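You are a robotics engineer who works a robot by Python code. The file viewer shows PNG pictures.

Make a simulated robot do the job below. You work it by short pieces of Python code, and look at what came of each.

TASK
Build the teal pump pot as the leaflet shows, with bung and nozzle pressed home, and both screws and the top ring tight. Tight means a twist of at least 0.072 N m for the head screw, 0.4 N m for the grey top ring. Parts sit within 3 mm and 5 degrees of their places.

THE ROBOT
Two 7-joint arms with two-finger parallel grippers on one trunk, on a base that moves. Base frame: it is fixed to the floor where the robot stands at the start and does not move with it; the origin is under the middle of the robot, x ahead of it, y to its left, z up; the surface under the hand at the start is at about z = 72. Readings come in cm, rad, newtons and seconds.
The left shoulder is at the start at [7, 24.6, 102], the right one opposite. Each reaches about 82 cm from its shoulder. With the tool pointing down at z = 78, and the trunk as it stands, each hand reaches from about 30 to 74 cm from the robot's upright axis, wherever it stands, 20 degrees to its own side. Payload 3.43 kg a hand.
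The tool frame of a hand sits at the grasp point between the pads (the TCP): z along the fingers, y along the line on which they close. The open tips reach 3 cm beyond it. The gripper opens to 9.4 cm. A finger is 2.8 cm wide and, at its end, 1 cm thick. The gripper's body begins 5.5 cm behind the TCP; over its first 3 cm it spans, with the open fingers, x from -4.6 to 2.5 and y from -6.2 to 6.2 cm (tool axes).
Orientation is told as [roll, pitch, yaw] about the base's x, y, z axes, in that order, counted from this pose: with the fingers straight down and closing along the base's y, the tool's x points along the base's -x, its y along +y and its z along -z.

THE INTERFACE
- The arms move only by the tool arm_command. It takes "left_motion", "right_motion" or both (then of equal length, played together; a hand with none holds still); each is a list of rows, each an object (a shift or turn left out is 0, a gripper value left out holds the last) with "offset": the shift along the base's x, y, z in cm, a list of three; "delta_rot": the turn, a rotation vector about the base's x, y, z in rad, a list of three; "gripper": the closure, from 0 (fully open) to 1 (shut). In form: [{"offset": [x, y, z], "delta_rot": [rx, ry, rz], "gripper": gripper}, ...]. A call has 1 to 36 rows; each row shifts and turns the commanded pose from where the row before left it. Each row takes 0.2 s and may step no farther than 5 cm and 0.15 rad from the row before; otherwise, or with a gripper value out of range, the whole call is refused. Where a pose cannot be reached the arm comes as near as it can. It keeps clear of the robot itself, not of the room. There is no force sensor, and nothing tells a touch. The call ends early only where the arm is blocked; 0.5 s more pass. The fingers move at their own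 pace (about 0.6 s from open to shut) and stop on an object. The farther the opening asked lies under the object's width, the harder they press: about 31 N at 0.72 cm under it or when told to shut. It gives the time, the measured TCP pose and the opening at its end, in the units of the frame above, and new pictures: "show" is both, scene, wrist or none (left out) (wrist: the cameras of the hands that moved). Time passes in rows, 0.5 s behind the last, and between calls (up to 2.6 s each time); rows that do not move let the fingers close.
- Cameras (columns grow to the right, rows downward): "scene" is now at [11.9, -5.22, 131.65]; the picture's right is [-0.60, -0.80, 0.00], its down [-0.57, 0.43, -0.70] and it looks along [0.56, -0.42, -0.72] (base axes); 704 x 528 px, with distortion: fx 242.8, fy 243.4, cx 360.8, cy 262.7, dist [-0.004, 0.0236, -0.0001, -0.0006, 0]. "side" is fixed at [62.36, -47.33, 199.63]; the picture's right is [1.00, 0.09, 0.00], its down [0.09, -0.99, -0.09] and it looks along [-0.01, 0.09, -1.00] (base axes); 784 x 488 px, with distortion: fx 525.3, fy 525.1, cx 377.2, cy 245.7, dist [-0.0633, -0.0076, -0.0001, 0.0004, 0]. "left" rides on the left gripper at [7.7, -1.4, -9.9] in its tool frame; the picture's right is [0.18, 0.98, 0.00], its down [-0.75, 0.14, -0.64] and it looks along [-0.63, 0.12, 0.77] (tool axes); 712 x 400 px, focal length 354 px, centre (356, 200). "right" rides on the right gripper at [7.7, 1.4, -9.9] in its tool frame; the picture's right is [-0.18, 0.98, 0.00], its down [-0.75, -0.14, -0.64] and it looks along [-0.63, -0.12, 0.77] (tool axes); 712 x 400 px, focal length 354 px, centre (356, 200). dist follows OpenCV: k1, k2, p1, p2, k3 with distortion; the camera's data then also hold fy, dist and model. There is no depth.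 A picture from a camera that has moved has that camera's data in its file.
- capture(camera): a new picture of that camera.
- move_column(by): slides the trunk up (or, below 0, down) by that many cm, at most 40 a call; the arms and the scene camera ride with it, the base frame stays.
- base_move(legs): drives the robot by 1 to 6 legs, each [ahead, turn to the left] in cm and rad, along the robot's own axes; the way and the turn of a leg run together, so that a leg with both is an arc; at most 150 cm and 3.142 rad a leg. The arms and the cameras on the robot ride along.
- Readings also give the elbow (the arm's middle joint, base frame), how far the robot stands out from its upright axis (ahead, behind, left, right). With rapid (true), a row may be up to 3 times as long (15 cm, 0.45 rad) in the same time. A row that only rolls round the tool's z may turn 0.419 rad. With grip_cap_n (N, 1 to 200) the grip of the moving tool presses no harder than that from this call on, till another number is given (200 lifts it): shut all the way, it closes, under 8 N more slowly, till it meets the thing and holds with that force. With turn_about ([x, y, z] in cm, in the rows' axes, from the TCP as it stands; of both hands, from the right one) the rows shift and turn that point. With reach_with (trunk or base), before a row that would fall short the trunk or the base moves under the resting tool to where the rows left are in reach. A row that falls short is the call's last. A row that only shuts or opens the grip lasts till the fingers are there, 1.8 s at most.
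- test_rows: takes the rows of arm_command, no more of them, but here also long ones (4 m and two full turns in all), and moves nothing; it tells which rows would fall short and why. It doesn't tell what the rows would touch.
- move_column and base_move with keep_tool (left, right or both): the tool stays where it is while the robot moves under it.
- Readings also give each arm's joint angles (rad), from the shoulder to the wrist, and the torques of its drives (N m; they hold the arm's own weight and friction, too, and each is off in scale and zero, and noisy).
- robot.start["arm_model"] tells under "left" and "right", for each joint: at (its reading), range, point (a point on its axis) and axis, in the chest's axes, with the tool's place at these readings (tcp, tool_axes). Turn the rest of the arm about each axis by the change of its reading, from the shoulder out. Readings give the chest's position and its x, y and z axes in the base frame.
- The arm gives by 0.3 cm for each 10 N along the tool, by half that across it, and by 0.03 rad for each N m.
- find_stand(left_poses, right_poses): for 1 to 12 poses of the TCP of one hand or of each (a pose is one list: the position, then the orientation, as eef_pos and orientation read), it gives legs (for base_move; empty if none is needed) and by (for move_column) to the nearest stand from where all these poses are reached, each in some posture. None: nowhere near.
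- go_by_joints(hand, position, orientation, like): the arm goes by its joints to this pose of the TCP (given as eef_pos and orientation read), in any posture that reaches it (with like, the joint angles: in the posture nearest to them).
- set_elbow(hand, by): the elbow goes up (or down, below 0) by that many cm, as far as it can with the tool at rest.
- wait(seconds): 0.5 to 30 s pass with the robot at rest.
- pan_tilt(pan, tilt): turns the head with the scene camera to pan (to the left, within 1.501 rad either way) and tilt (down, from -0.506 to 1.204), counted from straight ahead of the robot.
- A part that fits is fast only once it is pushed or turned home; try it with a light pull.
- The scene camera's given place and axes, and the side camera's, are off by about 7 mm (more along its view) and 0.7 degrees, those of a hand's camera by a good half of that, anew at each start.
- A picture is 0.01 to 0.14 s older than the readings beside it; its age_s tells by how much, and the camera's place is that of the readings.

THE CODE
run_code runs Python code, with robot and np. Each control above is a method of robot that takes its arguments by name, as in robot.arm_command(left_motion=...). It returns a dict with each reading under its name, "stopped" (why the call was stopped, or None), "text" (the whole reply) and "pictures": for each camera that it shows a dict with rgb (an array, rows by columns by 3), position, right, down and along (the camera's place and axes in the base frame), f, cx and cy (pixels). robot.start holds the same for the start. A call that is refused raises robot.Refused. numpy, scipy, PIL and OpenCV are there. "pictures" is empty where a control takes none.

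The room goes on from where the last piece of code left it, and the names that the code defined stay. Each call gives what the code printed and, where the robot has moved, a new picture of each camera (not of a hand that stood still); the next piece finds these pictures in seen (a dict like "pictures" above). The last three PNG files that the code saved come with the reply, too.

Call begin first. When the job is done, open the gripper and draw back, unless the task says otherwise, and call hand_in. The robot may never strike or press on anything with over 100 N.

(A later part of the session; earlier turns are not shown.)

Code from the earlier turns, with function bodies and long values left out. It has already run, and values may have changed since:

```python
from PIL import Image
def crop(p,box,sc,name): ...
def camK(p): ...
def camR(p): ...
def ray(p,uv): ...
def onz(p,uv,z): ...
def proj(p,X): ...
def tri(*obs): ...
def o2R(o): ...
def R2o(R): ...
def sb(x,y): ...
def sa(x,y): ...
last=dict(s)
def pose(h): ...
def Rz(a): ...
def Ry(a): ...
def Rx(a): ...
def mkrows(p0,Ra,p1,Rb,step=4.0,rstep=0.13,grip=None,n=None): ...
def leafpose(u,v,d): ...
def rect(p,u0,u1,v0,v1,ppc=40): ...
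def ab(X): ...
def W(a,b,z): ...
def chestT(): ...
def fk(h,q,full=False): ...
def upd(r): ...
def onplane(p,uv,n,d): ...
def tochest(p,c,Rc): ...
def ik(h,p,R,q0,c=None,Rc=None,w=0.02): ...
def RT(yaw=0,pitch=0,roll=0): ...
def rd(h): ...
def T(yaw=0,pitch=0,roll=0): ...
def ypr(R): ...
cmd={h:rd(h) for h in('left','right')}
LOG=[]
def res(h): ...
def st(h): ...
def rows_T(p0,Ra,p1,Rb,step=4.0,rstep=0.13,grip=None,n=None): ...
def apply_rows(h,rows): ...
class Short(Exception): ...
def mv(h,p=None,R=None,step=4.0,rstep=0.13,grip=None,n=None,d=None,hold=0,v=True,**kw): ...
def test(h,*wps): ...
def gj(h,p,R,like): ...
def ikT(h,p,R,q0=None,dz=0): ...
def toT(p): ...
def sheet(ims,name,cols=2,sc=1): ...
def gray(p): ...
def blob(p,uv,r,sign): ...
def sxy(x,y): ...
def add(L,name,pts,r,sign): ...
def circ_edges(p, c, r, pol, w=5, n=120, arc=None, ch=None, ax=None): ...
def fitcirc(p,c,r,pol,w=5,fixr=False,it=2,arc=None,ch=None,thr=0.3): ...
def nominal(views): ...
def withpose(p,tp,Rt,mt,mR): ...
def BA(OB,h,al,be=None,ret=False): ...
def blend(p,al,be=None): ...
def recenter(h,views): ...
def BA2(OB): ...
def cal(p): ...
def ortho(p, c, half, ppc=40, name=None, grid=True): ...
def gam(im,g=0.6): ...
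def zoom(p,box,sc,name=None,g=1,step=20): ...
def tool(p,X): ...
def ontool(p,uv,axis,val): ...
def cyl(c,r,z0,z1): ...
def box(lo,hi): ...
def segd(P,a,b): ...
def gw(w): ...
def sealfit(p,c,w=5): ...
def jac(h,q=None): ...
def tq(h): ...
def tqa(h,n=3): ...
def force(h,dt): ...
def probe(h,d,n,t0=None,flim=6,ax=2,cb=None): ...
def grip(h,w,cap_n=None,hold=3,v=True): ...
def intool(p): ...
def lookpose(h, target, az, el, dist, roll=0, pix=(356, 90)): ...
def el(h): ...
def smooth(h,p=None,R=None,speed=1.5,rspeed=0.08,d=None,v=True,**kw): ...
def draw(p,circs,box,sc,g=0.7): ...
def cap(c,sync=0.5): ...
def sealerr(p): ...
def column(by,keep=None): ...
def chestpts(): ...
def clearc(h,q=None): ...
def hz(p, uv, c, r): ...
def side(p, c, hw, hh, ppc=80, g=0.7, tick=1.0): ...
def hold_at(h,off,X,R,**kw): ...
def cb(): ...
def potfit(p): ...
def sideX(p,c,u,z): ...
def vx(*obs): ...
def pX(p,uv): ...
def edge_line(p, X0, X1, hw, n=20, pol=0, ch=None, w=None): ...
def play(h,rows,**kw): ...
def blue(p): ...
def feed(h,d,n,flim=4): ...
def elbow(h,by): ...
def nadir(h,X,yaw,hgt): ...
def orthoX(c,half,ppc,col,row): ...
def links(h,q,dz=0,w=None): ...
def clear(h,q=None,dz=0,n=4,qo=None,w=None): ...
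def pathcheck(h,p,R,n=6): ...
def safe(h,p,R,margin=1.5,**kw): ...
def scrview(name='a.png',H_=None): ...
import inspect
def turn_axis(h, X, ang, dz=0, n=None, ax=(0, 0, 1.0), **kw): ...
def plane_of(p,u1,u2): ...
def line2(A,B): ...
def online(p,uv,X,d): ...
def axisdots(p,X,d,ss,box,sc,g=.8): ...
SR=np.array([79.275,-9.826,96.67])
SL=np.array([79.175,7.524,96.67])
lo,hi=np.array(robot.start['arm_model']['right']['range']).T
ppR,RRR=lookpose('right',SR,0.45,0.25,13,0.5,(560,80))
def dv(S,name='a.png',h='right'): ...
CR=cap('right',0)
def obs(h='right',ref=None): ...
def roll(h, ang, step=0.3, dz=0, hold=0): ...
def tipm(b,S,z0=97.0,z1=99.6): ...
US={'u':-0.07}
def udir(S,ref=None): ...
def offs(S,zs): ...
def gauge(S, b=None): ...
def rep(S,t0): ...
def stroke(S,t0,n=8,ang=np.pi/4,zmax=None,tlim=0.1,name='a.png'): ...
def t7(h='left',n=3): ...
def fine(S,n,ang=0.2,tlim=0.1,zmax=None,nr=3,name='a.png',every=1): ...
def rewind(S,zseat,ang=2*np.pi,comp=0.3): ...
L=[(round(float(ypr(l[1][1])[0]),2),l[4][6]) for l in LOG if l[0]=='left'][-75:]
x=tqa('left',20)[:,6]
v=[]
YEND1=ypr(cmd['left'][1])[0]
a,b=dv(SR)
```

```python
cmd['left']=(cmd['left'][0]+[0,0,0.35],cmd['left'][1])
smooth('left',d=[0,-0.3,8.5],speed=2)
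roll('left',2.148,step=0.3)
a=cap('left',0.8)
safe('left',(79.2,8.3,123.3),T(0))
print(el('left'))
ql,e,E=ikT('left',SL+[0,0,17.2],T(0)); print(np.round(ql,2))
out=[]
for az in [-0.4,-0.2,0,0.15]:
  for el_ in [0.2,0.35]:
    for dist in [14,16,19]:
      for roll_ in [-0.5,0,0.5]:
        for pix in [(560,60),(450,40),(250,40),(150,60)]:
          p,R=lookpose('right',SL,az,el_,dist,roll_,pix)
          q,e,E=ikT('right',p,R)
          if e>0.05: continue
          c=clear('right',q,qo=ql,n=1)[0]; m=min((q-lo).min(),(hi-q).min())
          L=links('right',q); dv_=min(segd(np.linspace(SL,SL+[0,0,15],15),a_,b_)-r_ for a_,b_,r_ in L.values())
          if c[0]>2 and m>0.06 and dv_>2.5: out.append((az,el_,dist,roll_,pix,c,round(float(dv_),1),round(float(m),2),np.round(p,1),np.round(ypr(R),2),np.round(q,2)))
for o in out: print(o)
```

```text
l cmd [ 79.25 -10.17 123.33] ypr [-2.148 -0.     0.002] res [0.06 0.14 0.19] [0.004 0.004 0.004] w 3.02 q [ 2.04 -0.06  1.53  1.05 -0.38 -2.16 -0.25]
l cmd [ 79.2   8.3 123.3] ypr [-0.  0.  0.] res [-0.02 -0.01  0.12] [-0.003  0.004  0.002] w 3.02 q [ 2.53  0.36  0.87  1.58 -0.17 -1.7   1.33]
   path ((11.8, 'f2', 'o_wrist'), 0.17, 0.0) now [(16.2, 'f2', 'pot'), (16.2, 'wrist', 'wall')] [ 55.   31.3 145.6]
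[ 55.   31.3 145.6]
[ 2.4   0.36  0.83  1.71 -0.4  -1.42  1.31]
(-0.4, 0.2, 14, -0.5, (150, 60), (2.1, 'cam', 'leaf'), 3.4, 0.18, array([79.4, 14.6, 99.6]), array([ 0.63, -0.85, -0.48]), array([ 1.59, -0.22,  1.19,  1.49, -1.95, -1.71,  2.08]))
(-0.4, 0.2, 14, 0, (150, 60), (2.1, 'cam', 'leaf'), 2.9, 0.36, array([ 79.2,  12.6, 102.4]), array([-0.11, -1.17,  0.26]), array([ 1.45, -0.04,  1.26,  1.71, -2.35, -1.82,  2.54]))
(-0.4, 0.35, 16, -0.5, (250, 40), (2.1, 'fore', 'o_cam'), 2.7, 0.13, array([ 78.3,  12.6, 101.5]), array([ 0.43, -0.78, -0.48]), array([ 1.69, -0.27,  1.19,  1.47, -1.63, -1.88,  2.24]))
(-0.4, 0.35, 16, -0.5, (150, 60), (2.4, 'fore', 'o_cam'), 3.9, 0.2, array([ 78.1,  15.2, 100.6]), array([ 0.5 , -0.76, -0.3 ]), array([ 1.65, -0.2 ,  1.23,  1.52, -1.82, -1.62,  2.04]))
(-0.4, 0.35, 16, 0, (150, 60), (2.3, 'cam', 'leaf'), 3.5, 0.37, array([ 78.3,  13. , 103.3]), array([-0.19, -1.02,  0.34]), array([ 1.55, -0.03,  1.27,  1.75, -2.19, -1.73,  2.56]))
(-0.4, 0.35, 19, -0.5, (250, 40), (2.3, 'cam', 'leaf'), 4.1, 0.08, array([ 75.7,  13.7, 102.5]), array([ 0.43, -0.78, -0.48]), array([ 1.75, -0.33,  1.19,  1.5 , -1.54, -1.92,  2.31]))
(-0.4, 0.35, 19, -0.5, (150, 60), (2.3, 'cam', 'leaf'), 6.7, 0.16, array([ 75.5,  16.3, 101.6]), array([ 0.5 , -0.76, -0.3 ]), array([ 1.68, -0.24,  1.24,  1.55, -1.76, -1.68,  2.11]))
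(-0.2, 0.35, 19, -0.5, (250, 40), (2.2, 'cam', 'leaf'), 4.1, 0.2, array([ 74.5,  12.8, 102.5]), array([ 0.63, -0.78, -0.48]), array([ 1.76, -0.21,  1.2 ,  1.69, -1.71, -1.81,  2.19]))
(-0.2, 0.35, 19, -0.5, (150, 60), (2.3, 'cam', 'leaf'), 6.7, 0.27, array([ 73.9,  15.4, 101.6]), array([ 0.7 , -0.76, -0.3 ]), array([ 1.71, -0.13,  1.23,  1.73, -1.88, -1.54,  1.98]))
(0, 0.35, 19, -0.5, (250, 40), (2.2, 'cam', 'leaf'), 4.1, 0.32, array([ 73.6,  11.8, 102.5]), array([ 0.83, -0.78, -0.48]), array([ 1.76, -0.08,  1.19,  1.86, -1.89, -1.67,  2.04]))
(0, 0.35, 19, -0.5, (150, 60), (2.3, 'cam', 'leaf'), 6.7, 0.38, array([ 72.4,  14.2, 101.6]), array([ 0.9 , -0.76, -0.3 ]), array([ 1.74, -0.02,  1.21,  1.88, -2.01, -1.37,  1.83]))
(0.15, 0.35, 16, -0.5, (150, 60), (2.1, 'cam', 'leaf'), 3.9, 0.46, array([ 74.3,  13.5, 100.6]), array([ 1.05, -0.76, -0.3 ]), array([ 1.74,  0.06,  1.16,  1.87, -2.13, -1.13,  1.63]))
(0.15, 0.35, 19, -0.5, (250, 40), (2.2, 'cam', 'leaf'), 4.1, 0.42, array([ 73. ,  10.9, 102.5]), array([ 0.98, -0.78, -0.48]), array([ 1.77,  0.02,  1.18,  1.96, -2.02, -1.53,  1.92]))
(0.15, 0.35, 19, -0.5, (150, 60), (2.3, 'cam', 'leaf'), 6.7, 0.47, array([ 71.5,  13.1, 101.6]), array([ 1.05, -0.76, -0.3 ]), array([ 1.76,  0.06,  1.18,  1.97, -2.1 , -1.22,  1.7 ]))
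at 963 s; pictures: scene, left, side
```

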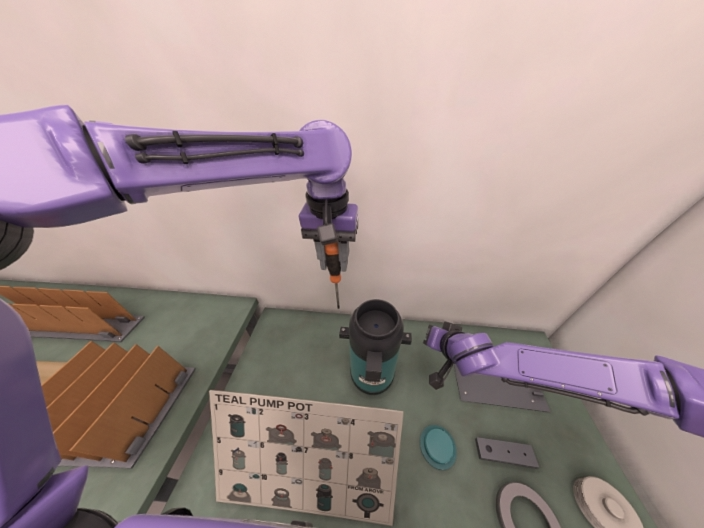

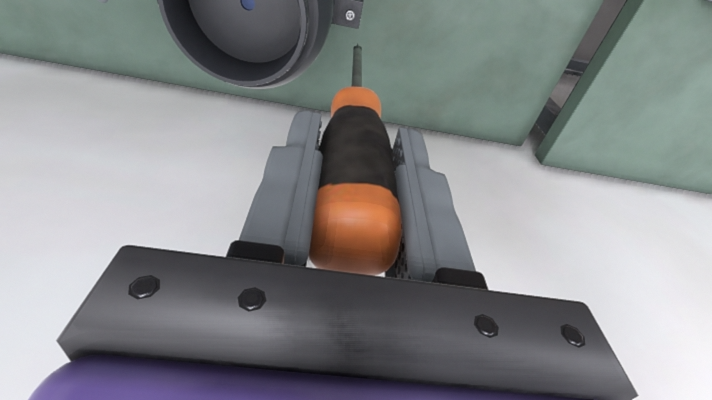

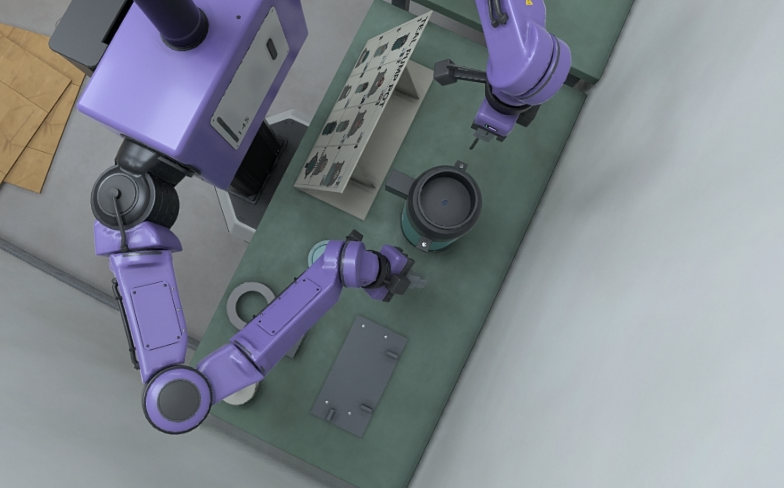

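```python
sw=[]; q=np.array(last['left_joint angles'])
for y in np.arange(1.7,-4.7,-0.5):
    q0=q.copy(); q0[6]=1.33+0.85*y
    ql,e,E=ikT('left',SL+[0,0,17.0],T(y),q0); sw.append(ql)
print(np.round(sw,2)[::3])
out=[]
for az in [-0.2,0.1,0.3]:
  for el_ in [0.2,0.3,0.4]:
    for dist in [15,19,22]:
      for roll_ in [-0.5,0,0.5]:
        for pix in [(560,60),(356,30),(150,60),(100,150)]:
          p,R=lookpose('right',SL,az,el_,dist,roll_,pix)
          q,e,E=ikT('right',p,R)
          if e>0.05: continue
          m=min((q-lo).min(),(hi-q).min())
          if m<0.06 or clear('right',q,qo=sw[3],n=1)[0][0]<1.8: continue
          co=min([x for x in clear('right',q,qo=s_,n=30) if x[2].startswith('o_')][0] for s_ in sw[::2])
          c=[x for x in clear('right',q,qo=sw[3],n=30) if not x[2].startswith('o_')][0]
          L=links('right',q); dv_=min(segd(np.linspace(SL,SL+[0,0,15],15),a_,b_)-r_ for a_,b_,r_ in L.values())
          if co[0]>2.5 and dv_>2.5: out.append((az,el_,dist,roll_,pix,c,co,round(float(dv_),1),round(float(m),2),np.round(p,1),np.round(ypr(R),2),np.round(q,2)))
for o in out: print(o)
```

```text
2.73, -1.31,  2.63]))
(-0.2, 0.4, 22, -0.5, (150, 60), (4.9, 'cam', 'leaf'), (4.4, 'fore', 'o_cam'), 8.8, 0.25, array([ 71.4,  15.9, 103.1]), array([ 0.66, -0.73, -0.25]), array([ 1.76, -0.15,  1.27,  1.77, -1.78, -1.56,  2.02]))
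(-0.2, 0.4, 22, -0.5, (100, 150), (5.2, 'cam', 'leaf'), (3.0, 'fore', 'o_cam'), 8.4, 0.27, array([ 70. ,  16.9, 100.2]), array([ 0.68, -0.52, -0.1 ]), array([ 1.67, -0.13,  1.3 ,  1.68, -1.65, -1.41,  1.72]))
(-0.2, 0.4, 22, 0, (356, 30), (2.1, 'f2', 'pot'), (5.5, 'f1', 'o_f1'), 4.3, 0.08, array([ 71.8,   7.9, 105.1]), array([-0.19, -0.92,  0.02]), array([ 2.01, -0.21,  1.14,  1.88, -1.45, -1.86,  2.92]))
(-0.2, 0.4, 22, 0, (150, 60), (4.5, 'cam', 'leaf'), (6.0, 'rail', 'o_f1'), 6.8, 0.43, array([ 72.1,  13.8, 105.8]), array([-0.  , -0.97,  0.36]), array([ 1.64,  0.03,  1.3 ,  1.97, -2.16, -1.66,  2.51]))
(-0.2, 0.4, 22, 0, (100, 150), (4.8, 'cam', 'leaf'), (4.9, 'wrist', 'o_cam'), 8.1, 0.45, array([ 71.3,  16.2, 103.5]), array([ 0.19, -0.8 ,  0.37]), array([ 1.65,  0.04,  1.29,  1.91, -2.14, -1.28,  2.23]))
(-0.2, 0.4, 22, 0.5, (150, 60), (4.4, 'cam', 'leaf'), (3.6, 'f1', 'o_f2'), 4.7, 0.17, array([ 72.1,  10.6, 107.3]), array([-0.81, -0.87,  1.12]), array([ 1.27,  0.19,  1.41,  2.1 , -2.63, -1.86,  2.84]))
(-0.2, 0.4, 22, 0.5, (100, 150), (4.5, 'cam', 'leaf'), (5.5, 'conn', 'o_f1'), 7.4, 0.18, array([ 72.1,  13.9, 106.3]), array([-0.5 , -0.82,  1.04]), array([ 1.39,  0.21,  1.36,  2.07, -2.68, -1.42,  2.66]))
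(0.1, 0.2, 22, -0.5, (356, 30), (2.1, 'cam', 'leaf'), (7.1, 'f2', 'o_f1'), 5.5, 0.19, array([ 70.2,   8. , 103.4]), array([ 0.96, -0.9 , -0.83]), array([ 1.86, -0.21,  1.08,  1.98, -1.7 , -2.11,  2.53]))
(0.1, 0.2, 22, -0.5, (150, 60), (2.0, 'cam', 'leaf'), (8.4, 'rail', 'o_f1'), 9.5, 0.39, array([ 68.2,  13.1, 101.1]), array([ 1.13, -0.85, -0.48]), array([ 1.69, -0.01,  1.16,  2.05, -2.2 , -1.54,  1.96]))
(0.1, 0.2, 22, -0.5, (100, 150), (2.2, 'cam', 'leaf'), (7.8, 'fore', 'o_cam'), 10.3, 0.37, array([67.2, 13.7, 97.9]), array([ 1.09, -0.64, -0.29]), array([ 1.7 , -0.03,  1.17,  1.96, -2.  , -1.3 ,  1.68]))
(0.1, 0.2, 22, 0, (150, 60), (1.9, 'cam', 'leaf'), (8.3, 'f2', 'o_f2'), 8.0, 0.2, array([ 69. ,  11.2, 104. ]), array([ 0.39, -1.17,  0.26]), array([ 1.51,  0.23,  1.2 ,  2.18, -2.66, -1.49,  2.29]))
(0.1, 0.2, 22, 0, (100, 150), (2.0, 'cam', 'leaf'), (8.2, 'rail', 'o_f1'), 10.1, 0.33, array([ 67.9,  13.4, 101.5]), array([ 0.6 , -0.98,  0.23]), array([ 1.59,  0.2 ,  1.19,  2.11, -2.54, -1.14,  2.06]))
(0.1, 0.3, 15, -0.5, (100, 150), (2.0, 'cam', 'leaf'), (3.9, 'wrist', 'o_f1'), 3.0, 0.41, array([74. , 14.4, 97. ]), array([ 1.03, -0.58, -0.19]), array([ 1.65,  0.01,  1.19,  1.72, -1.89, -1.09,  1.34]))
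(0.1, 0.3, 22, -0.5, (356, 30), (2.5, 'f2', 'pot'), (6.2, 'f2', 'o_f1'), 4.9, 0.23, array([ 70.9,   8.1, 104.2]), array([ 0.87, -0.83, -0.72]), array([ 1.9 , -0.17,  1.13,  1.98, -1.67, -1.97,  2.39]))
(0.1, 0.3, 22, -0.5, (150, 60), (3.3, 'cam', 'leaf'), (7.0, 'rail', 'o_f1'), 9.2, 0.42, array([ 68.7,  13.1, 102.2]), array([ 1.04, -0.79, -0.35]), array([ 1.76,  0.01,  1.2 ,  2.03, -2.09, -1.41,  1.88]))
(0.1, 0.3, 22, -0.5, (100, 150), (3.5, 'cam', 'leaf'), (6.5, 'fore', 'o_cam'), 9.4, 0.41, array([67.4, 13.8, 99.1]), array([ 1.03, -0.58, -0.19]), array([ 1.72,  0.01,  1.21,  1.94, -1.87, -1.24,  1.57]))
(0.1, 0.3, 22, 0, (150, 60), (3.0, 'cam', 'leaf'), (7.3, 'f2', 'o_f2'), 7.4, 0.34, array([ 69.7,  11.3, 104.9]), array([ 0.33, -1.07,  0.32]), array([ 1.58,  0.24,  1.24,  2.18, -2.52, -1.39,  2.26]))
(0.1, 0.3, 22, 0, (100, 150), (3.2, 'cam', 'leaf'), (6.8, 'rail', 'o_f1'), 9.2, 0.42, array([ 68.5,  13.4, 102.6]), array([ 0.54, -0.89,  0.31]), array([ 1.65,  0.22,  1.22,  2.1 , -2.39, -1.04,  2.  ]))
(0.1, 0.4, 19, -0.5, (150, 60), (3.2, 'cam', 'leaf'), (3.2, 'rail', 'o_f1'), 6.1, 0.45, array([ 72. ,  13.5, 102. ]), array([ 0.96, -0.73, -0.25]), array([ 1.76,  0.05,  1.21,  1.92, -2.01, -1.23,  1.69]))
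(0.1, 0.4, 19, -0.5, (100, 150), (3.6, 'cam', 'leaf'), (3.0, 'wrist', 'o_cam'), 5.7, 0.44, array([70.4, 14.1, 99. ]), array([ 0.98, -0.52, -0.1 ]), array([ 1.67,  0.04,  1.26,  1.81, -1.74, -1.17,  1.34]))
(0.1, 0.4, 19, 0, (150, 60), (2.9, 'cam', 'leaf'), (3.5, 'conn', 'o_f1'), 4.9, 0.43, array([ 73.3,  11.7, 104.6]), array([ 0.3 , -0.97,  0.36]), array([ 1.64,  0.26,  1.24,  2.07, -2.44, -1.18,  2.16]))
(0.1, 0.4, 19, 0, (100, 150), (2.9, 'rail', 'pot'), (3.6, 'rail', 'o_f1'), 5.4, 0.54, array([ 71.9,  13.8, 102.4]), array([ 0.49, -0.8 ,  0.37]), array([ 1.69,  0.22,  1.21,  1.97, -2.25, -0.85,  1.85]))
(0.1, 0.4, 22, -0.5, (356, 30), (2.5, 'f2', 'pot'), (5.2, 'f2', 'o_f1'), 4.1, 0.28, array([ 71.7,   8.2, 105. ]), array([ 0.81, -0.75, -0.63]), array([ 1.93, -0.12,  1.17,  1.96, -1.63, -1.85,  2.25]))
(0.1, 0.4, 22, -0.5, (150, 60), (4.9, 'cam', 'leaf'), (5.5, 'rail', 'o_f1'), 8.8, 0.44, array([ 69.3,  13.2, 103.1]), array([ 0.96, -0.73, -0.25]), array([ 1.8 ,  0.04,  1.23,  2.  , -1.97, -1.31,  1.77]))
(0.1, 0.4, 22, -0.5, (100, 150), (5.2, 'cam', 'leaf'), (3.9, 'wrist', 'o_cam'), 8.4, 0.44, array([ 67.7,  13.8, 100.2]), array([ 0.98, -0.52, -0.1 ]), array([ 1.71,  0.04,  1.27,  1.9 , -1.73, -1.22,  1.44]))
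(0.1, 0.4, 22, 0, (150, 60), (4.6, 'cam', 'leaf'), (6.0, 'rail', 'o_f1'), 6.8, 0.36, array([ 70.6,  11.4, 105.8]), array([ 0.3 , -0.97,  0.36]), array([ 1.66,  0.25,  1.26,  2.15, -2.39, -1.28,  2.21]))
(0.1, 0.4, 22, 0, (100, 150), (4.8, 'cam', 'leaf'), (5.3, 'rail', 'o_f1'), 8.1, 0.45, array([ 69.1,  13.5, 103.5]), array([ 0.49, -0.8 ,  0.37]), array([ 1.71,  0.23,  1.24,  2.07, -2.24, -0.94,  1.92]))
(0.3, 0.3, 22, -0.5, (150, 60), (2.7, 'cam', 'leaf'), (7.0, 'rail', 'o_f1'), 9.2, 0.36, array([ 67.8,  10.9, 102.2]), array([ 1.24, -0.79, -0.35]), array([ 1.8 ,  0.16,  1.14,  2.16, -2.24, -1.18,  1.7 ]))
(0.3, 0.3, 22, -0.5, (100, 150), (3.0, 'cam', 'leaf'), (7.2, 'rail', 'o_f1'), 9.4, 0.46, array([66.4, 11.3, 99.1]), array([ 1.23, -0.58, -0.19]), array([ 1.77,  0.13,  1.17,  2.05, -1.94, -1.05,  1.35]))
(0.3, 0.3, 22, 0, (150, 60), (2.5, 'cam', 'leaf'), (7.3, 'f2', 'o_f1'), 7.4, 0.18, array([ 69.2,   9.4, 104.9]), array([ 0.53, -1.07,  0.32]), array([ 1.62,  0.41,  1.19,  2.25, -2.68, -1.06,  2.06]))
(0.3, 0.3, 22, 0, (100, 150), (2.7, 'cam', 'leaf'), (6.8, 'rail', 'o_f1'), 9.2, 0.35, array([ 67.5,  11.2, 102.6]), array([ 0.74, -0.89,  0.31]), array([ 1.72,  0.34,  1.15,  2.16, -2.47, -0.75,  1.78]))
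(0.3, 0.4, 19, -0.5, (150, 60), (3.3, 'cam', 'leaf'), (3.2, 'rail', 'o_f1'), 6.1, 0.5, array([ 71. ,  11.9, 102. ]), array([ 1.16, -0.73, -0.25]), array([ 1.82,  0.15,  1.16,  2.02, -2.1 , -1.01,  1.49]))
(0.3, 0.4, 19, -0.5, (100, 150), (3.7, 'rail', 'pot'), (3.6, 'wrist', 'o_cam'), 5.7, 0.55, array([69.3, 12.2, 99. ]), array([ 1.18, -0.52, -0.1 ]), array([ 1.68,  0.15,  1.25,  1.9 , -1.74, -1.05,  1.09]))
(0.3, 0.4, 19, 0, (150, 60), (2.3, 'rail', 'pot'), (3.5, 'conn', 'o_f1'), 4.9, 0.33, array([ 72.6,  10.4, 104.6]), array([ 0.5 , -0.97,  0.36]), array([ 1.68,  0.37,  1.2 ,  2.12, -2.53, -0.88,  1.95]))
(0.3, 0.4, 19, 0, (100, 150), (1.8, 'rail', 'pot'), (3.6, 'conn', 'o_f1'), 5.4, 0.5, array([ 70.8,  12.2, 102.4]), array([ 0.69, -0.8 ,  0.37]), array([ 1.8 ,  0.28,  1.11,  2.01, -2.25, -0.56,  1.62]))
(0.3, 0.4, 22, -0.5, (150, 60), (4.6, 'cam', 'leaf'), (5.5, 'rail', 'o_f1'), 8.8, 0.4, array([ 68.3,  11.1, 103.1]), array([ 1.16, -0.73, -0.25]), array([ 1.84,  0.17,  1.18,  2.12, -2.08, -1.09,  1.56]))
(0.3, 0.4, 22, -0.5, (100, 150), (4.5, 'f1', 'leaf'), (4.6, 'wrist', 'o_cam'), 8.4, 0.51, array([ 66.6,  11.4, 100.2]), array([ 1.18, -0.52, -0.1 ]), array([ 1.73,  0.16,  1.25,  2.01, -1.74, -1.09,  1.19]))
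(0.3, 0.4, 22, 0, (150, 60), (4.3, 'cam', 'leaf'), (6.0, 'rail', 'o_f1'), 6.8, 0.29, array([ 70. ,   9.6, 105.8]), array([ 0.5 , -0.97,  0.36]), array([ 1.7 ,  0.4 ,  1.22,  2.22, -2.5 , -0.97,  1.99]))
(0.3, 0.4, 22, 0, (100, 150), (4.0, 'rail', 'pot'), (5.3, 'rail', 'o_f1'), 8.1, 0.39, array([ 68.1,  11.4, 103.5]), array([ 0.69, -0.8 ,  0.37]), array([ 1.8 ,  0.33,  1.15,  2.12, -2.25, -0.65,  1.67]))
at 963 s; pictures: none, as the robot has not moved
```

```python
ppR2,RRR2=lookpose('right',SL,0.1,0.35,20.5,-0.5,(150,60)); print(ppR2,ypr(RRR2))
cap('right',0.8)
safe('right',ppR+[-2,-7,3],RRR)
safe('right',(70,-20,109),T(0.3,-0.65,0.1))
safe('right',(67,-2,112),T(0.8,-0.76,-0.2))
safe('right',ppR2+[-1,0,6],RRR2)
safe('right',ppR2,RRR2)
q=np.array(last['right_joint angles']); print(min([x for x in clear('right',q,qo=s_,n=30) if x[2].startswith('o_')][0] for s_ in sw))
CR=cap('right',0)
Image.fromarray(side(CR,SL,1.5,1.5,250,g=.7,tick=.25)).save('a.png')
```

```text
[ 70.371  13.31  102.134] [ 0.997 -0.763 -0.298]
r cmd [ 78.21 -24.16  99.01] ypr [-0.363 -0.616  0.399] res [-0.29  0.02 -0.11] [ 0.003 -0.001 -0.001] w 0.0 q [ 1.78  1.29  0.96  2.32 -2.26 -0.94  1.92]
   path ((5.0, 'f1', 'pot'), 0.17, 0.0) now [(10.8, 'upper', 'rwall'), (10.9, 'f1', 'pot')] [ 48.  -53.3 124.9]
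Traceback (most recent call last):
  File "code135", line 4, in <module>
    safe('right',(70,-20,109),T(0.3,-0.65,0.1))
    ~~~~^^^^^^^^^^^^^^^^^^^^^^^^^^^^^^^^^^^^^^^
  File "code80", line 10, in safe
    if w[0][0]<margin or 'every row' not in tx: raise Exception('tight: %s %s'%(w,tx))
                                                ^^^^^^^^^^^^^^^^^^^^^^^^^^^^^^^^^^^^^^
Exception: tight: ((9.9, 'upper', 'rwall'), 0.5, 2.67) right hand would fall short: row 2 (row 2: joint 4 at its end (1 is at the shoulder); short by 5.6 cm and 0.227 rad; the last pose is in reach with the trunk moved by -15.0 cm; with reach_with the robot looks for a place from which the rows are in reach)
at 964 s; pictures: scene, right, side
```

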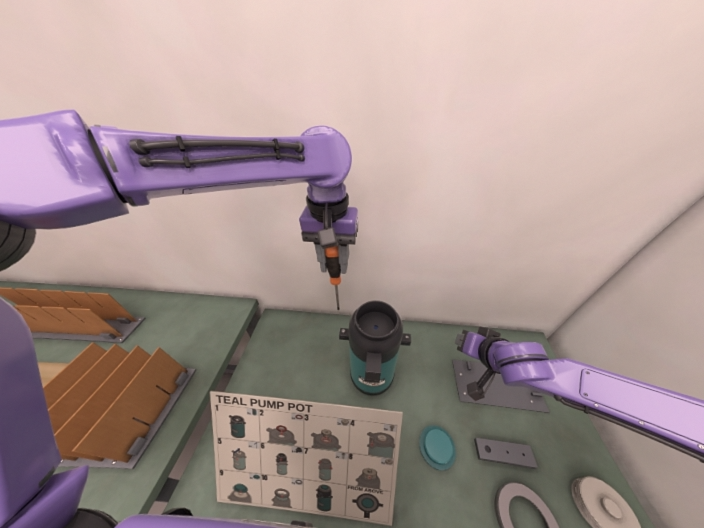

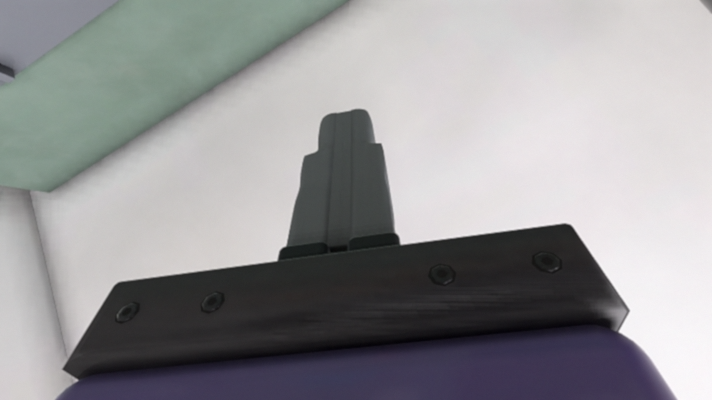

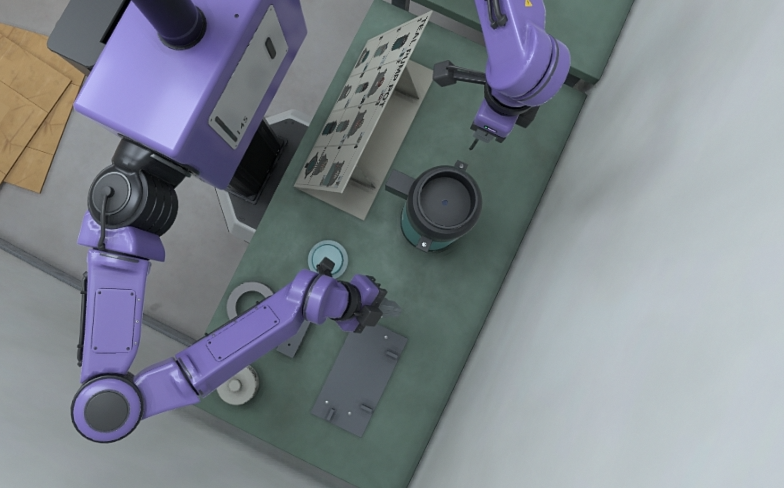

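```python
safe('right',(77,-22,107),T(0.4,-0.35,0.0))
safe('right',(70,-8,112),T(0.9,-0.45,-0.2))
safe('right',(68,4,111),T(1.0,-0.7,-0.3))
safe('right',ppR2+[-1,0,6],RRR2)
safe('right',ppR2,RRR2)
q=np.array(last['right_joint angles']); print(min([x for x in clear('right',q,qo=s_,n=30) if x[2].startswith('o_')][0] for s_ in sw))
CR=cap('right',0)
Image.fromarray(side(CR,SL,1.5,1.5,250,g=.7,tick=.25)).save('a.png')
```

```text
r cmd [ 77. -22. 107.] ypr [ 0.4  -0.35  0.  ] res [-0.07 -0.01  0.17] [-0.003  0.003  0.   ] w 0.0 q [ 2.08  1.12  1.04  2.21 -1.28 -1.32  1.06]
   path ((10.8, 'f1', 'pot'), 0.17, 0.0) now [(11.9, 'f1', 'pot'), (12.9, 'f2', 'pot')] [ 50.9 -51.1 130.9]
r cmd [ 70.  -8. 112.] ypr [ 0.9  -0.45 -0.2 ] res [-0.14  0.37  0.13] [-0.007 -0.005 -0.003] w 0.0 q [ 2.16  0.76  1.21  2.39 -1.34 -1.31  1.18]
   path ((6.4, 'f1', 'pot'), 0.83, 0.0) now [(6.7, 'f1', 'pot'), (6.8, 'f2', 'pot')] [ 56.9 -43.9 136.4]
r cmd [ 68.   4. 111.] ypr [ 1.  -0.7 -0.3] res [-0.06  0.13  0.07] [-0.004  0.003 -0.005] w 0.0 q [ 2.08  0.35  1.26  2.32 -1.75 -1.29  1.68]
   path ((5.4, 'f2', 'pot'), 0.5, 0.0) now [(6.7, 'f2', 'pot'), (7.4, 'f1', 'pot')] [ 62.1 -33.2 137.5]
r cmd [ 69.37  13.31 108.13] ypr [ 0.997 -0.763 -0.298] res [ 0.03  0.08 -0.07] [-0.006  0.003 -0.008] w 0.0 q [ 1.96  0.03  1.25  2.03 -1.86 -1.29  1.78]
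   path ((6.6, 'f2', 'pot'), 0.17, 0.0) now [(8.6, 'wrist', 'chest'), (9.2, 'cam', 'leaf')] [ 64.6 -24.1 134.3]
r cmd [ 70.37  13.31 102.13] ypr [ 0.997 -0.763 -0.298] res [ 0.22  0.23 -0.07] [-0.006  0.004 -0.004] w 0.0 q [ 1.84 -0.02  1.14  1.96 -2.05 -1.25  1.83]
   path ((3.0, 'cam', 'leaf'), 1.0, 0.0) now [(3.1, 'cam', 'leaf'), (6.4, 'rail', 'leaf')] [ 65.5 -22.7 130.7]
(5.2, 'rail', 'o_f1')
at 970 s; pictures: scene, right, side, a.png
```

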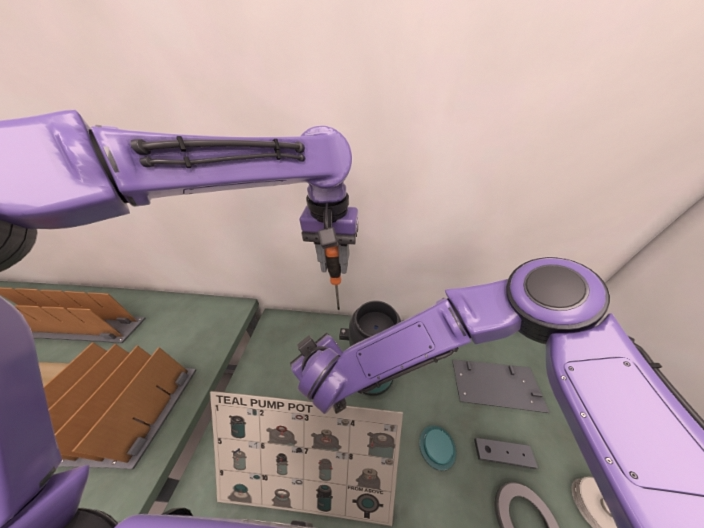

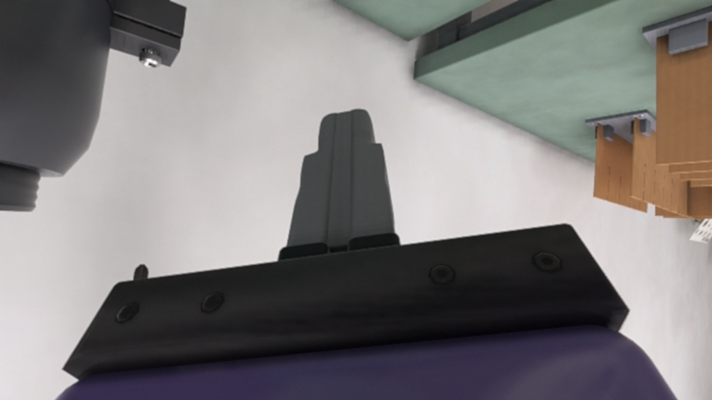

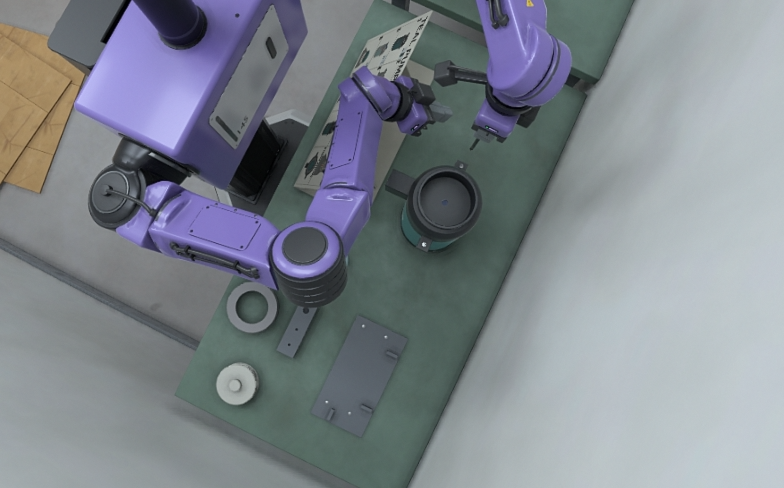

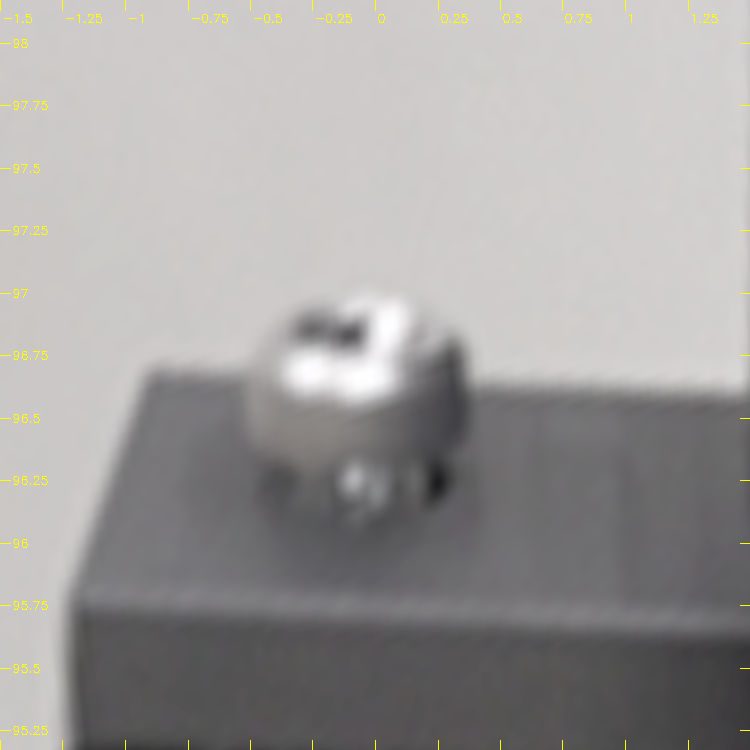

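```python
US['u']=-0.07
roll('left',1.7)
cap('left',0.8)
smooth('left',(SL[0],SL[1]+0.1,118),speed=2)
smooth('left',(SL[0],SL[1],115.1),speed=0.8)
a,b=dv(SL)
print(offs(SL,96.85)[:2], clear('left'))
```

```text
l cmd [ 79.18   7.62 118.  ] ypr [ 1.701 -0.001 -0.002] res [ 0.09 -0.1  -0.03] [ 0.001  0.002 -0.   ] w 3.02 q [ 2.71  0.01  0.45  1.67  0.14 -1.3   2.58]
l cmd [ 79.18   7.52 115.1 ] ypr [ 1.701 -0.001 -0.002] res [-0.02 -0.04 -0.06] [ 0.001  0.002 -0.   ] w 3.02 q [ 2.67  0.    0.45  1.7   0.09 -1.2   2.57]
tip z 97.70 du -0.063 dy -0.135 (w 10.7 px) -> d [0.117 0.074]
(array([0.117, 0.074, 0.   ]), np.float64(97.69999999999999)) [(5.5, 'f1', 'o_rail'), (8.2, 'f1', 'o_conn'), (8.2, 'f1', 'pot'), (8.3, 'f1', 'o_hand')]
at 975 s; pictures: scene, left, side, a.png
```

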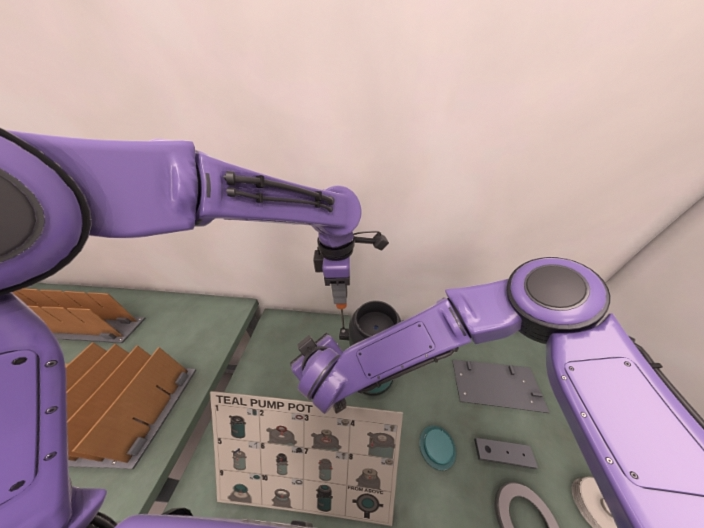

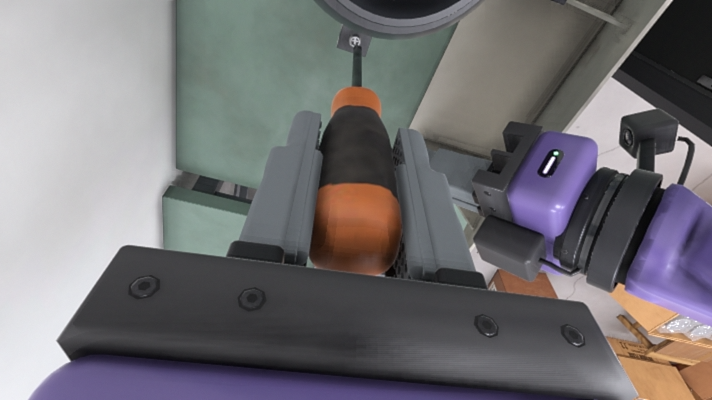

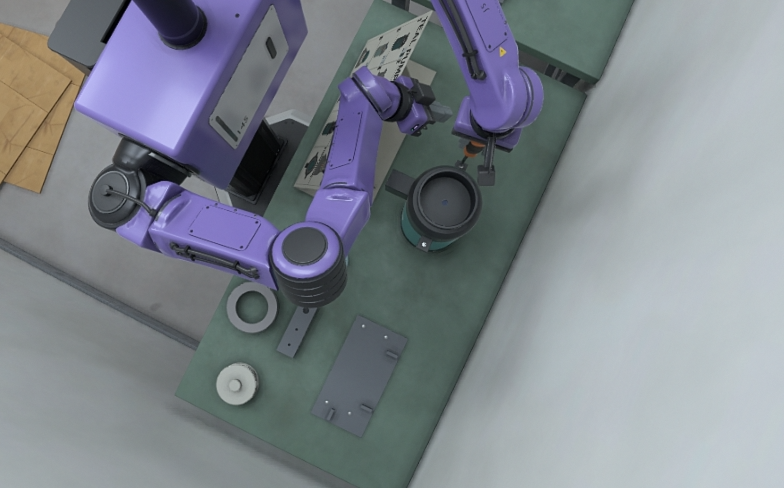

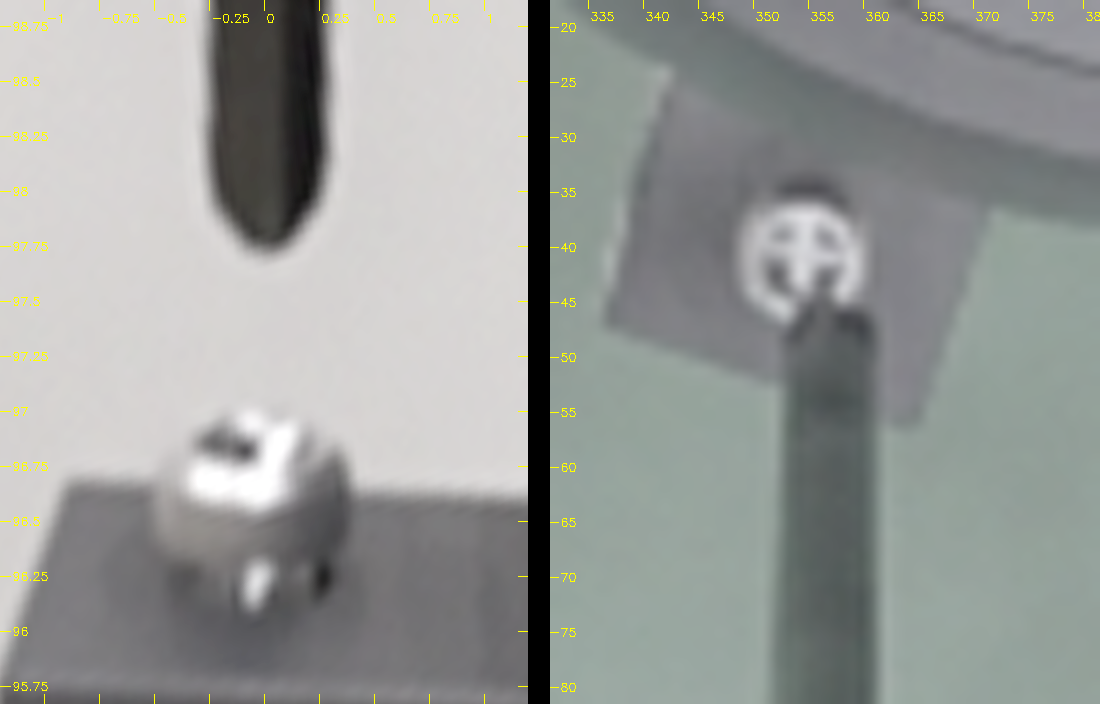

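```python
src=inspect.getsource(offs).replace('356.4','356.8'); exec(src)
roll('left',0.14)
mv('left',d=[0.1,0.05,-0.4],hold=1,v=False)
for i in range(4):
    d,zt,a,b=offs(SL,96.8)
    if np.linalg.norm(d)<0.06 or i==3: break
    mv('left',d=d*0.6,hold=1,v=False)
t0=tqa('left',4).mean(0); print(gauge(SL))
F=probe('left',[0,0,-0.1],12,t0=t0,flim=6,cb=lambda:gauge(SL))
a,b=dv(SL)
```

```text
tip z 97.39 du -0.106 dy -0.128 (w 11.3 px) -> d [0.086 0.114]
tip z 97.35 du -0.023 dy -0.036 (w 10.8 px) -> d [0.027 0.025]
(97.31, -0.07)
[ 79.33   7.64 114.6 ] res [-0.07 -0.09  0.07] F [ 0.9 -0.2 -1.5] [-0.61 -0.73  0.03 -0.21 -0.08  0.05  0.02] (97.31, -0.07)
[ 79.33   7.64 114.5 ] res [ 0.02  0.04 -0.01] F [ 0.4  0.3 -1.1] [-0.23 -0.22 -0.25  0.37 -0.1   0.05 -0.04] (97.14, -0.07)
[ 79.33   7.64 114.4 ] res [-0.06  0.04 -0.04] F [ 1.4  0.  -2. ] [-0.84 -0.57 -0.53 -0.33 -0.04  0.08 -0.06] (97.06, -0.08)
[ 79.33   7.64 114.3 ] res [-0.09 -0.05  0.09] F [ 1.4 -0.1 -1.8] [-0.74 -0.44 -0.28 -0.26 -0.08  0.1  -0.07] (96.96, -0.09)
[ 79.33   7.64 114.2 ] res [-0.06 -0.02 -0.08] F [ 0.3 -0.1 -1.5] [-0.39 -0.58 -0.16  0.4  -0.02  0.06  0.02] (96.79, -0.11)
[ 79.33   7.64 114.1 ] res [-0.05 -0.01  0.01] F [ 0.   0.1 -0.1] [ 0.13 -0.46 -0.29  0.05  0.02 -0.01  0.03] (96.78, -0.11)
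[ 79.33   7.64 114.  ] res [-0.08  0.03 -0.03] F [ 0.5  0.3 -1.1] [-0.39 -0.01 -0.27  0.27 -0.08  0.03 -0.03] (96.65, -0.11)
[ 79.33   7.64 113.9 ] res [-0.07  0.04  0.05] F [ 0.8 -0.  -1.4] [-0.62 -0.34 -0.25 -0.15 -0.02  0.04 -0.07] (96.63, -0.12)
[ 79.33   7.64 113.8 ] res [-0.07 -0.03  0.09] F [-0.3  0.  -4.5] [-2.13 -1.01 -0.45  0.89  0.1  -0.14 -0.03] (96.57, -0.08)
[ 79.33   7.64 113.7 ] res [-0.04 -0.04  0.19] F [ 0.1 -0.3 -6.6] [-3.04 -1.4  -0.25  1.27  0.06 -0.08 -0.01] (96.58, -0.08)
at 984 s; pictures: scene, left, side, a.png
```

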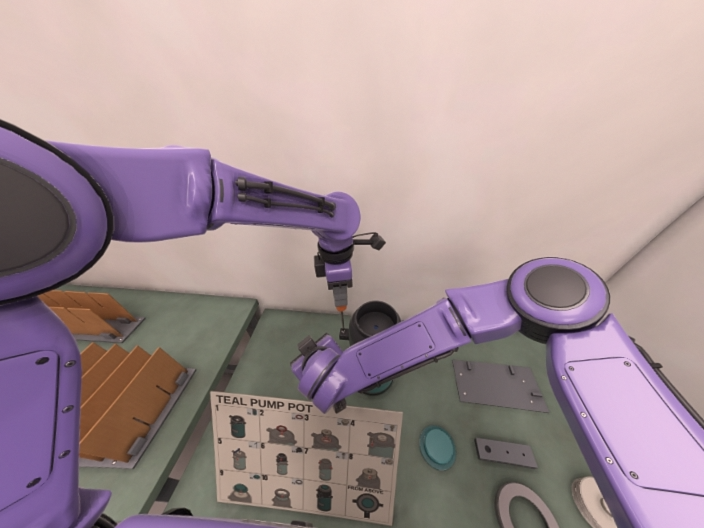

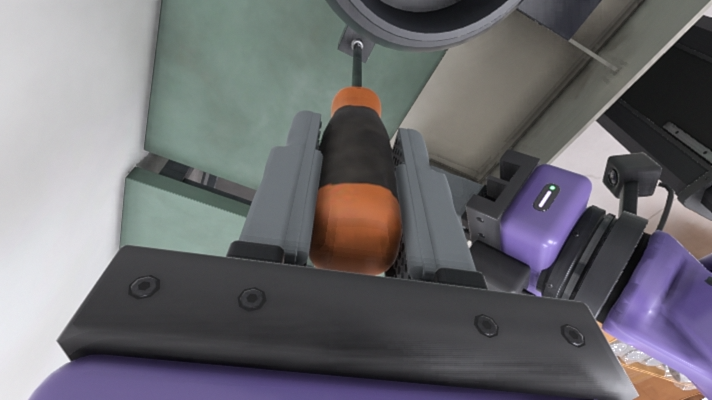

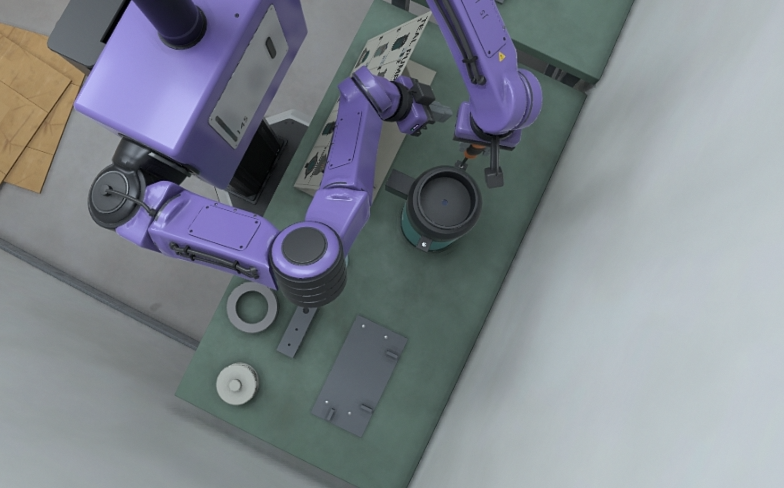

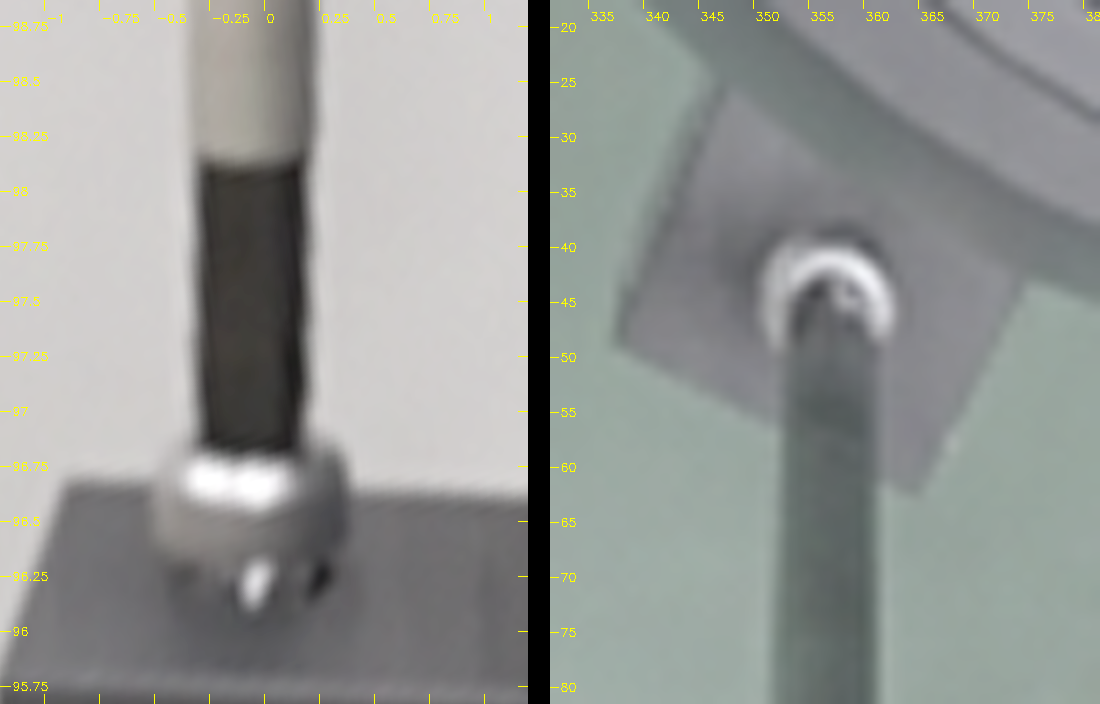

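```python
mv('left',d=[0,0,-0.1],v=False)
US['u']=-0.08
ims=[]
for i in range(8):
    roll('left',-np.pi/4,step=0.2,dz=-0.01); b,F,g=rep(SL,t0); c=clear('left',n=1); print('    ',c,el('left')); ims.append(side(b,SL+[0,0,.3],0.7,1.1,160,g=.7,tick=.25))
    if g[0]>96.66 or abs(g[1]+0.08)>0.13 or c[0][0]<2.5: break
sheet(ims,'a.png',8)
```

```text
yaw 1.06 q7 2.08 z 113.59 (96.44, -0.08) F [-2.  -1.4 -3.1] t7 0.130 res [-0.05 -0.2   0.17] -0.001
     [(5.4, 'f1', 'o_rail')] [ 55.3  25.5 147.6]
yaw 0.27 q7 1.47 z 113.58 (96.44, -0.11) F [-4.5 -0.2 -0.2] t7 0.010 res [-0.06 -0.17  0.17] -0.0
     [(5.4, 'cam', 'o_fore')] [ 56.9  29.4 144.9]
yaw -0.52 q7 0.86 z 113.57 (96.45, -0.08) F [-1.1 -2.3  0.6] t7 0.010 res [ 0.03 -0.02  0.22] 0.0
     [(6.2, 'f2', 'o_rail')] [ 58.6  32.5 141.7]
yaw -1.30 q7 0.19 z 113.56 (96.43, -0.07) F [-1.6 -3.3  3.1] t7 0.080 res [-0.02  0.01  0.22] -0.001
     [(5.1, 'f2', 'o_rail')] [ 60.1  34.5 139.2]
yaw -2.09 q7 -0.48 z 113.55 (96.41, -0.07) F [-1.7 -4.   3.2] t7 0.010 res [ 0.08 -0.02  0.22] -0.003
     [(5.5, 'f2', 'o_rail')] [ 61.   35.5 136. ]
yaw -2.87 q7 -1.17 z 113.54 (96.41, -0.09) F [-2.9 -2.7  5.7] t7 0.030 res [-0.02  0.    0.27] 0.0
     [(6.5, 'f1', 'pot')] [ 61.8  36.5 132.9]
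yaw 2.63 q7 -1.85 z 113.53 (96.39, -0.09) F [-1.3 -3.1  6.1] t7 0.010 res [-0.06 -0.07  0.24] 0.001
     [(6.3, 'f1', 'o_rail')] [ 62.8  37.  129.8]
yaw 1.84 q7 -2.52 z 113.52 (96.38, -0.1) F [-1.1 -3.9  7.6] t7 -0.040 res [-0.02 -0.06  0.24] -0.003
     [(5.2, 'f1', 'o_rail')] [ 63.4  36.3 126.3]
at 995 s; pictures: scene, side, a.png
```

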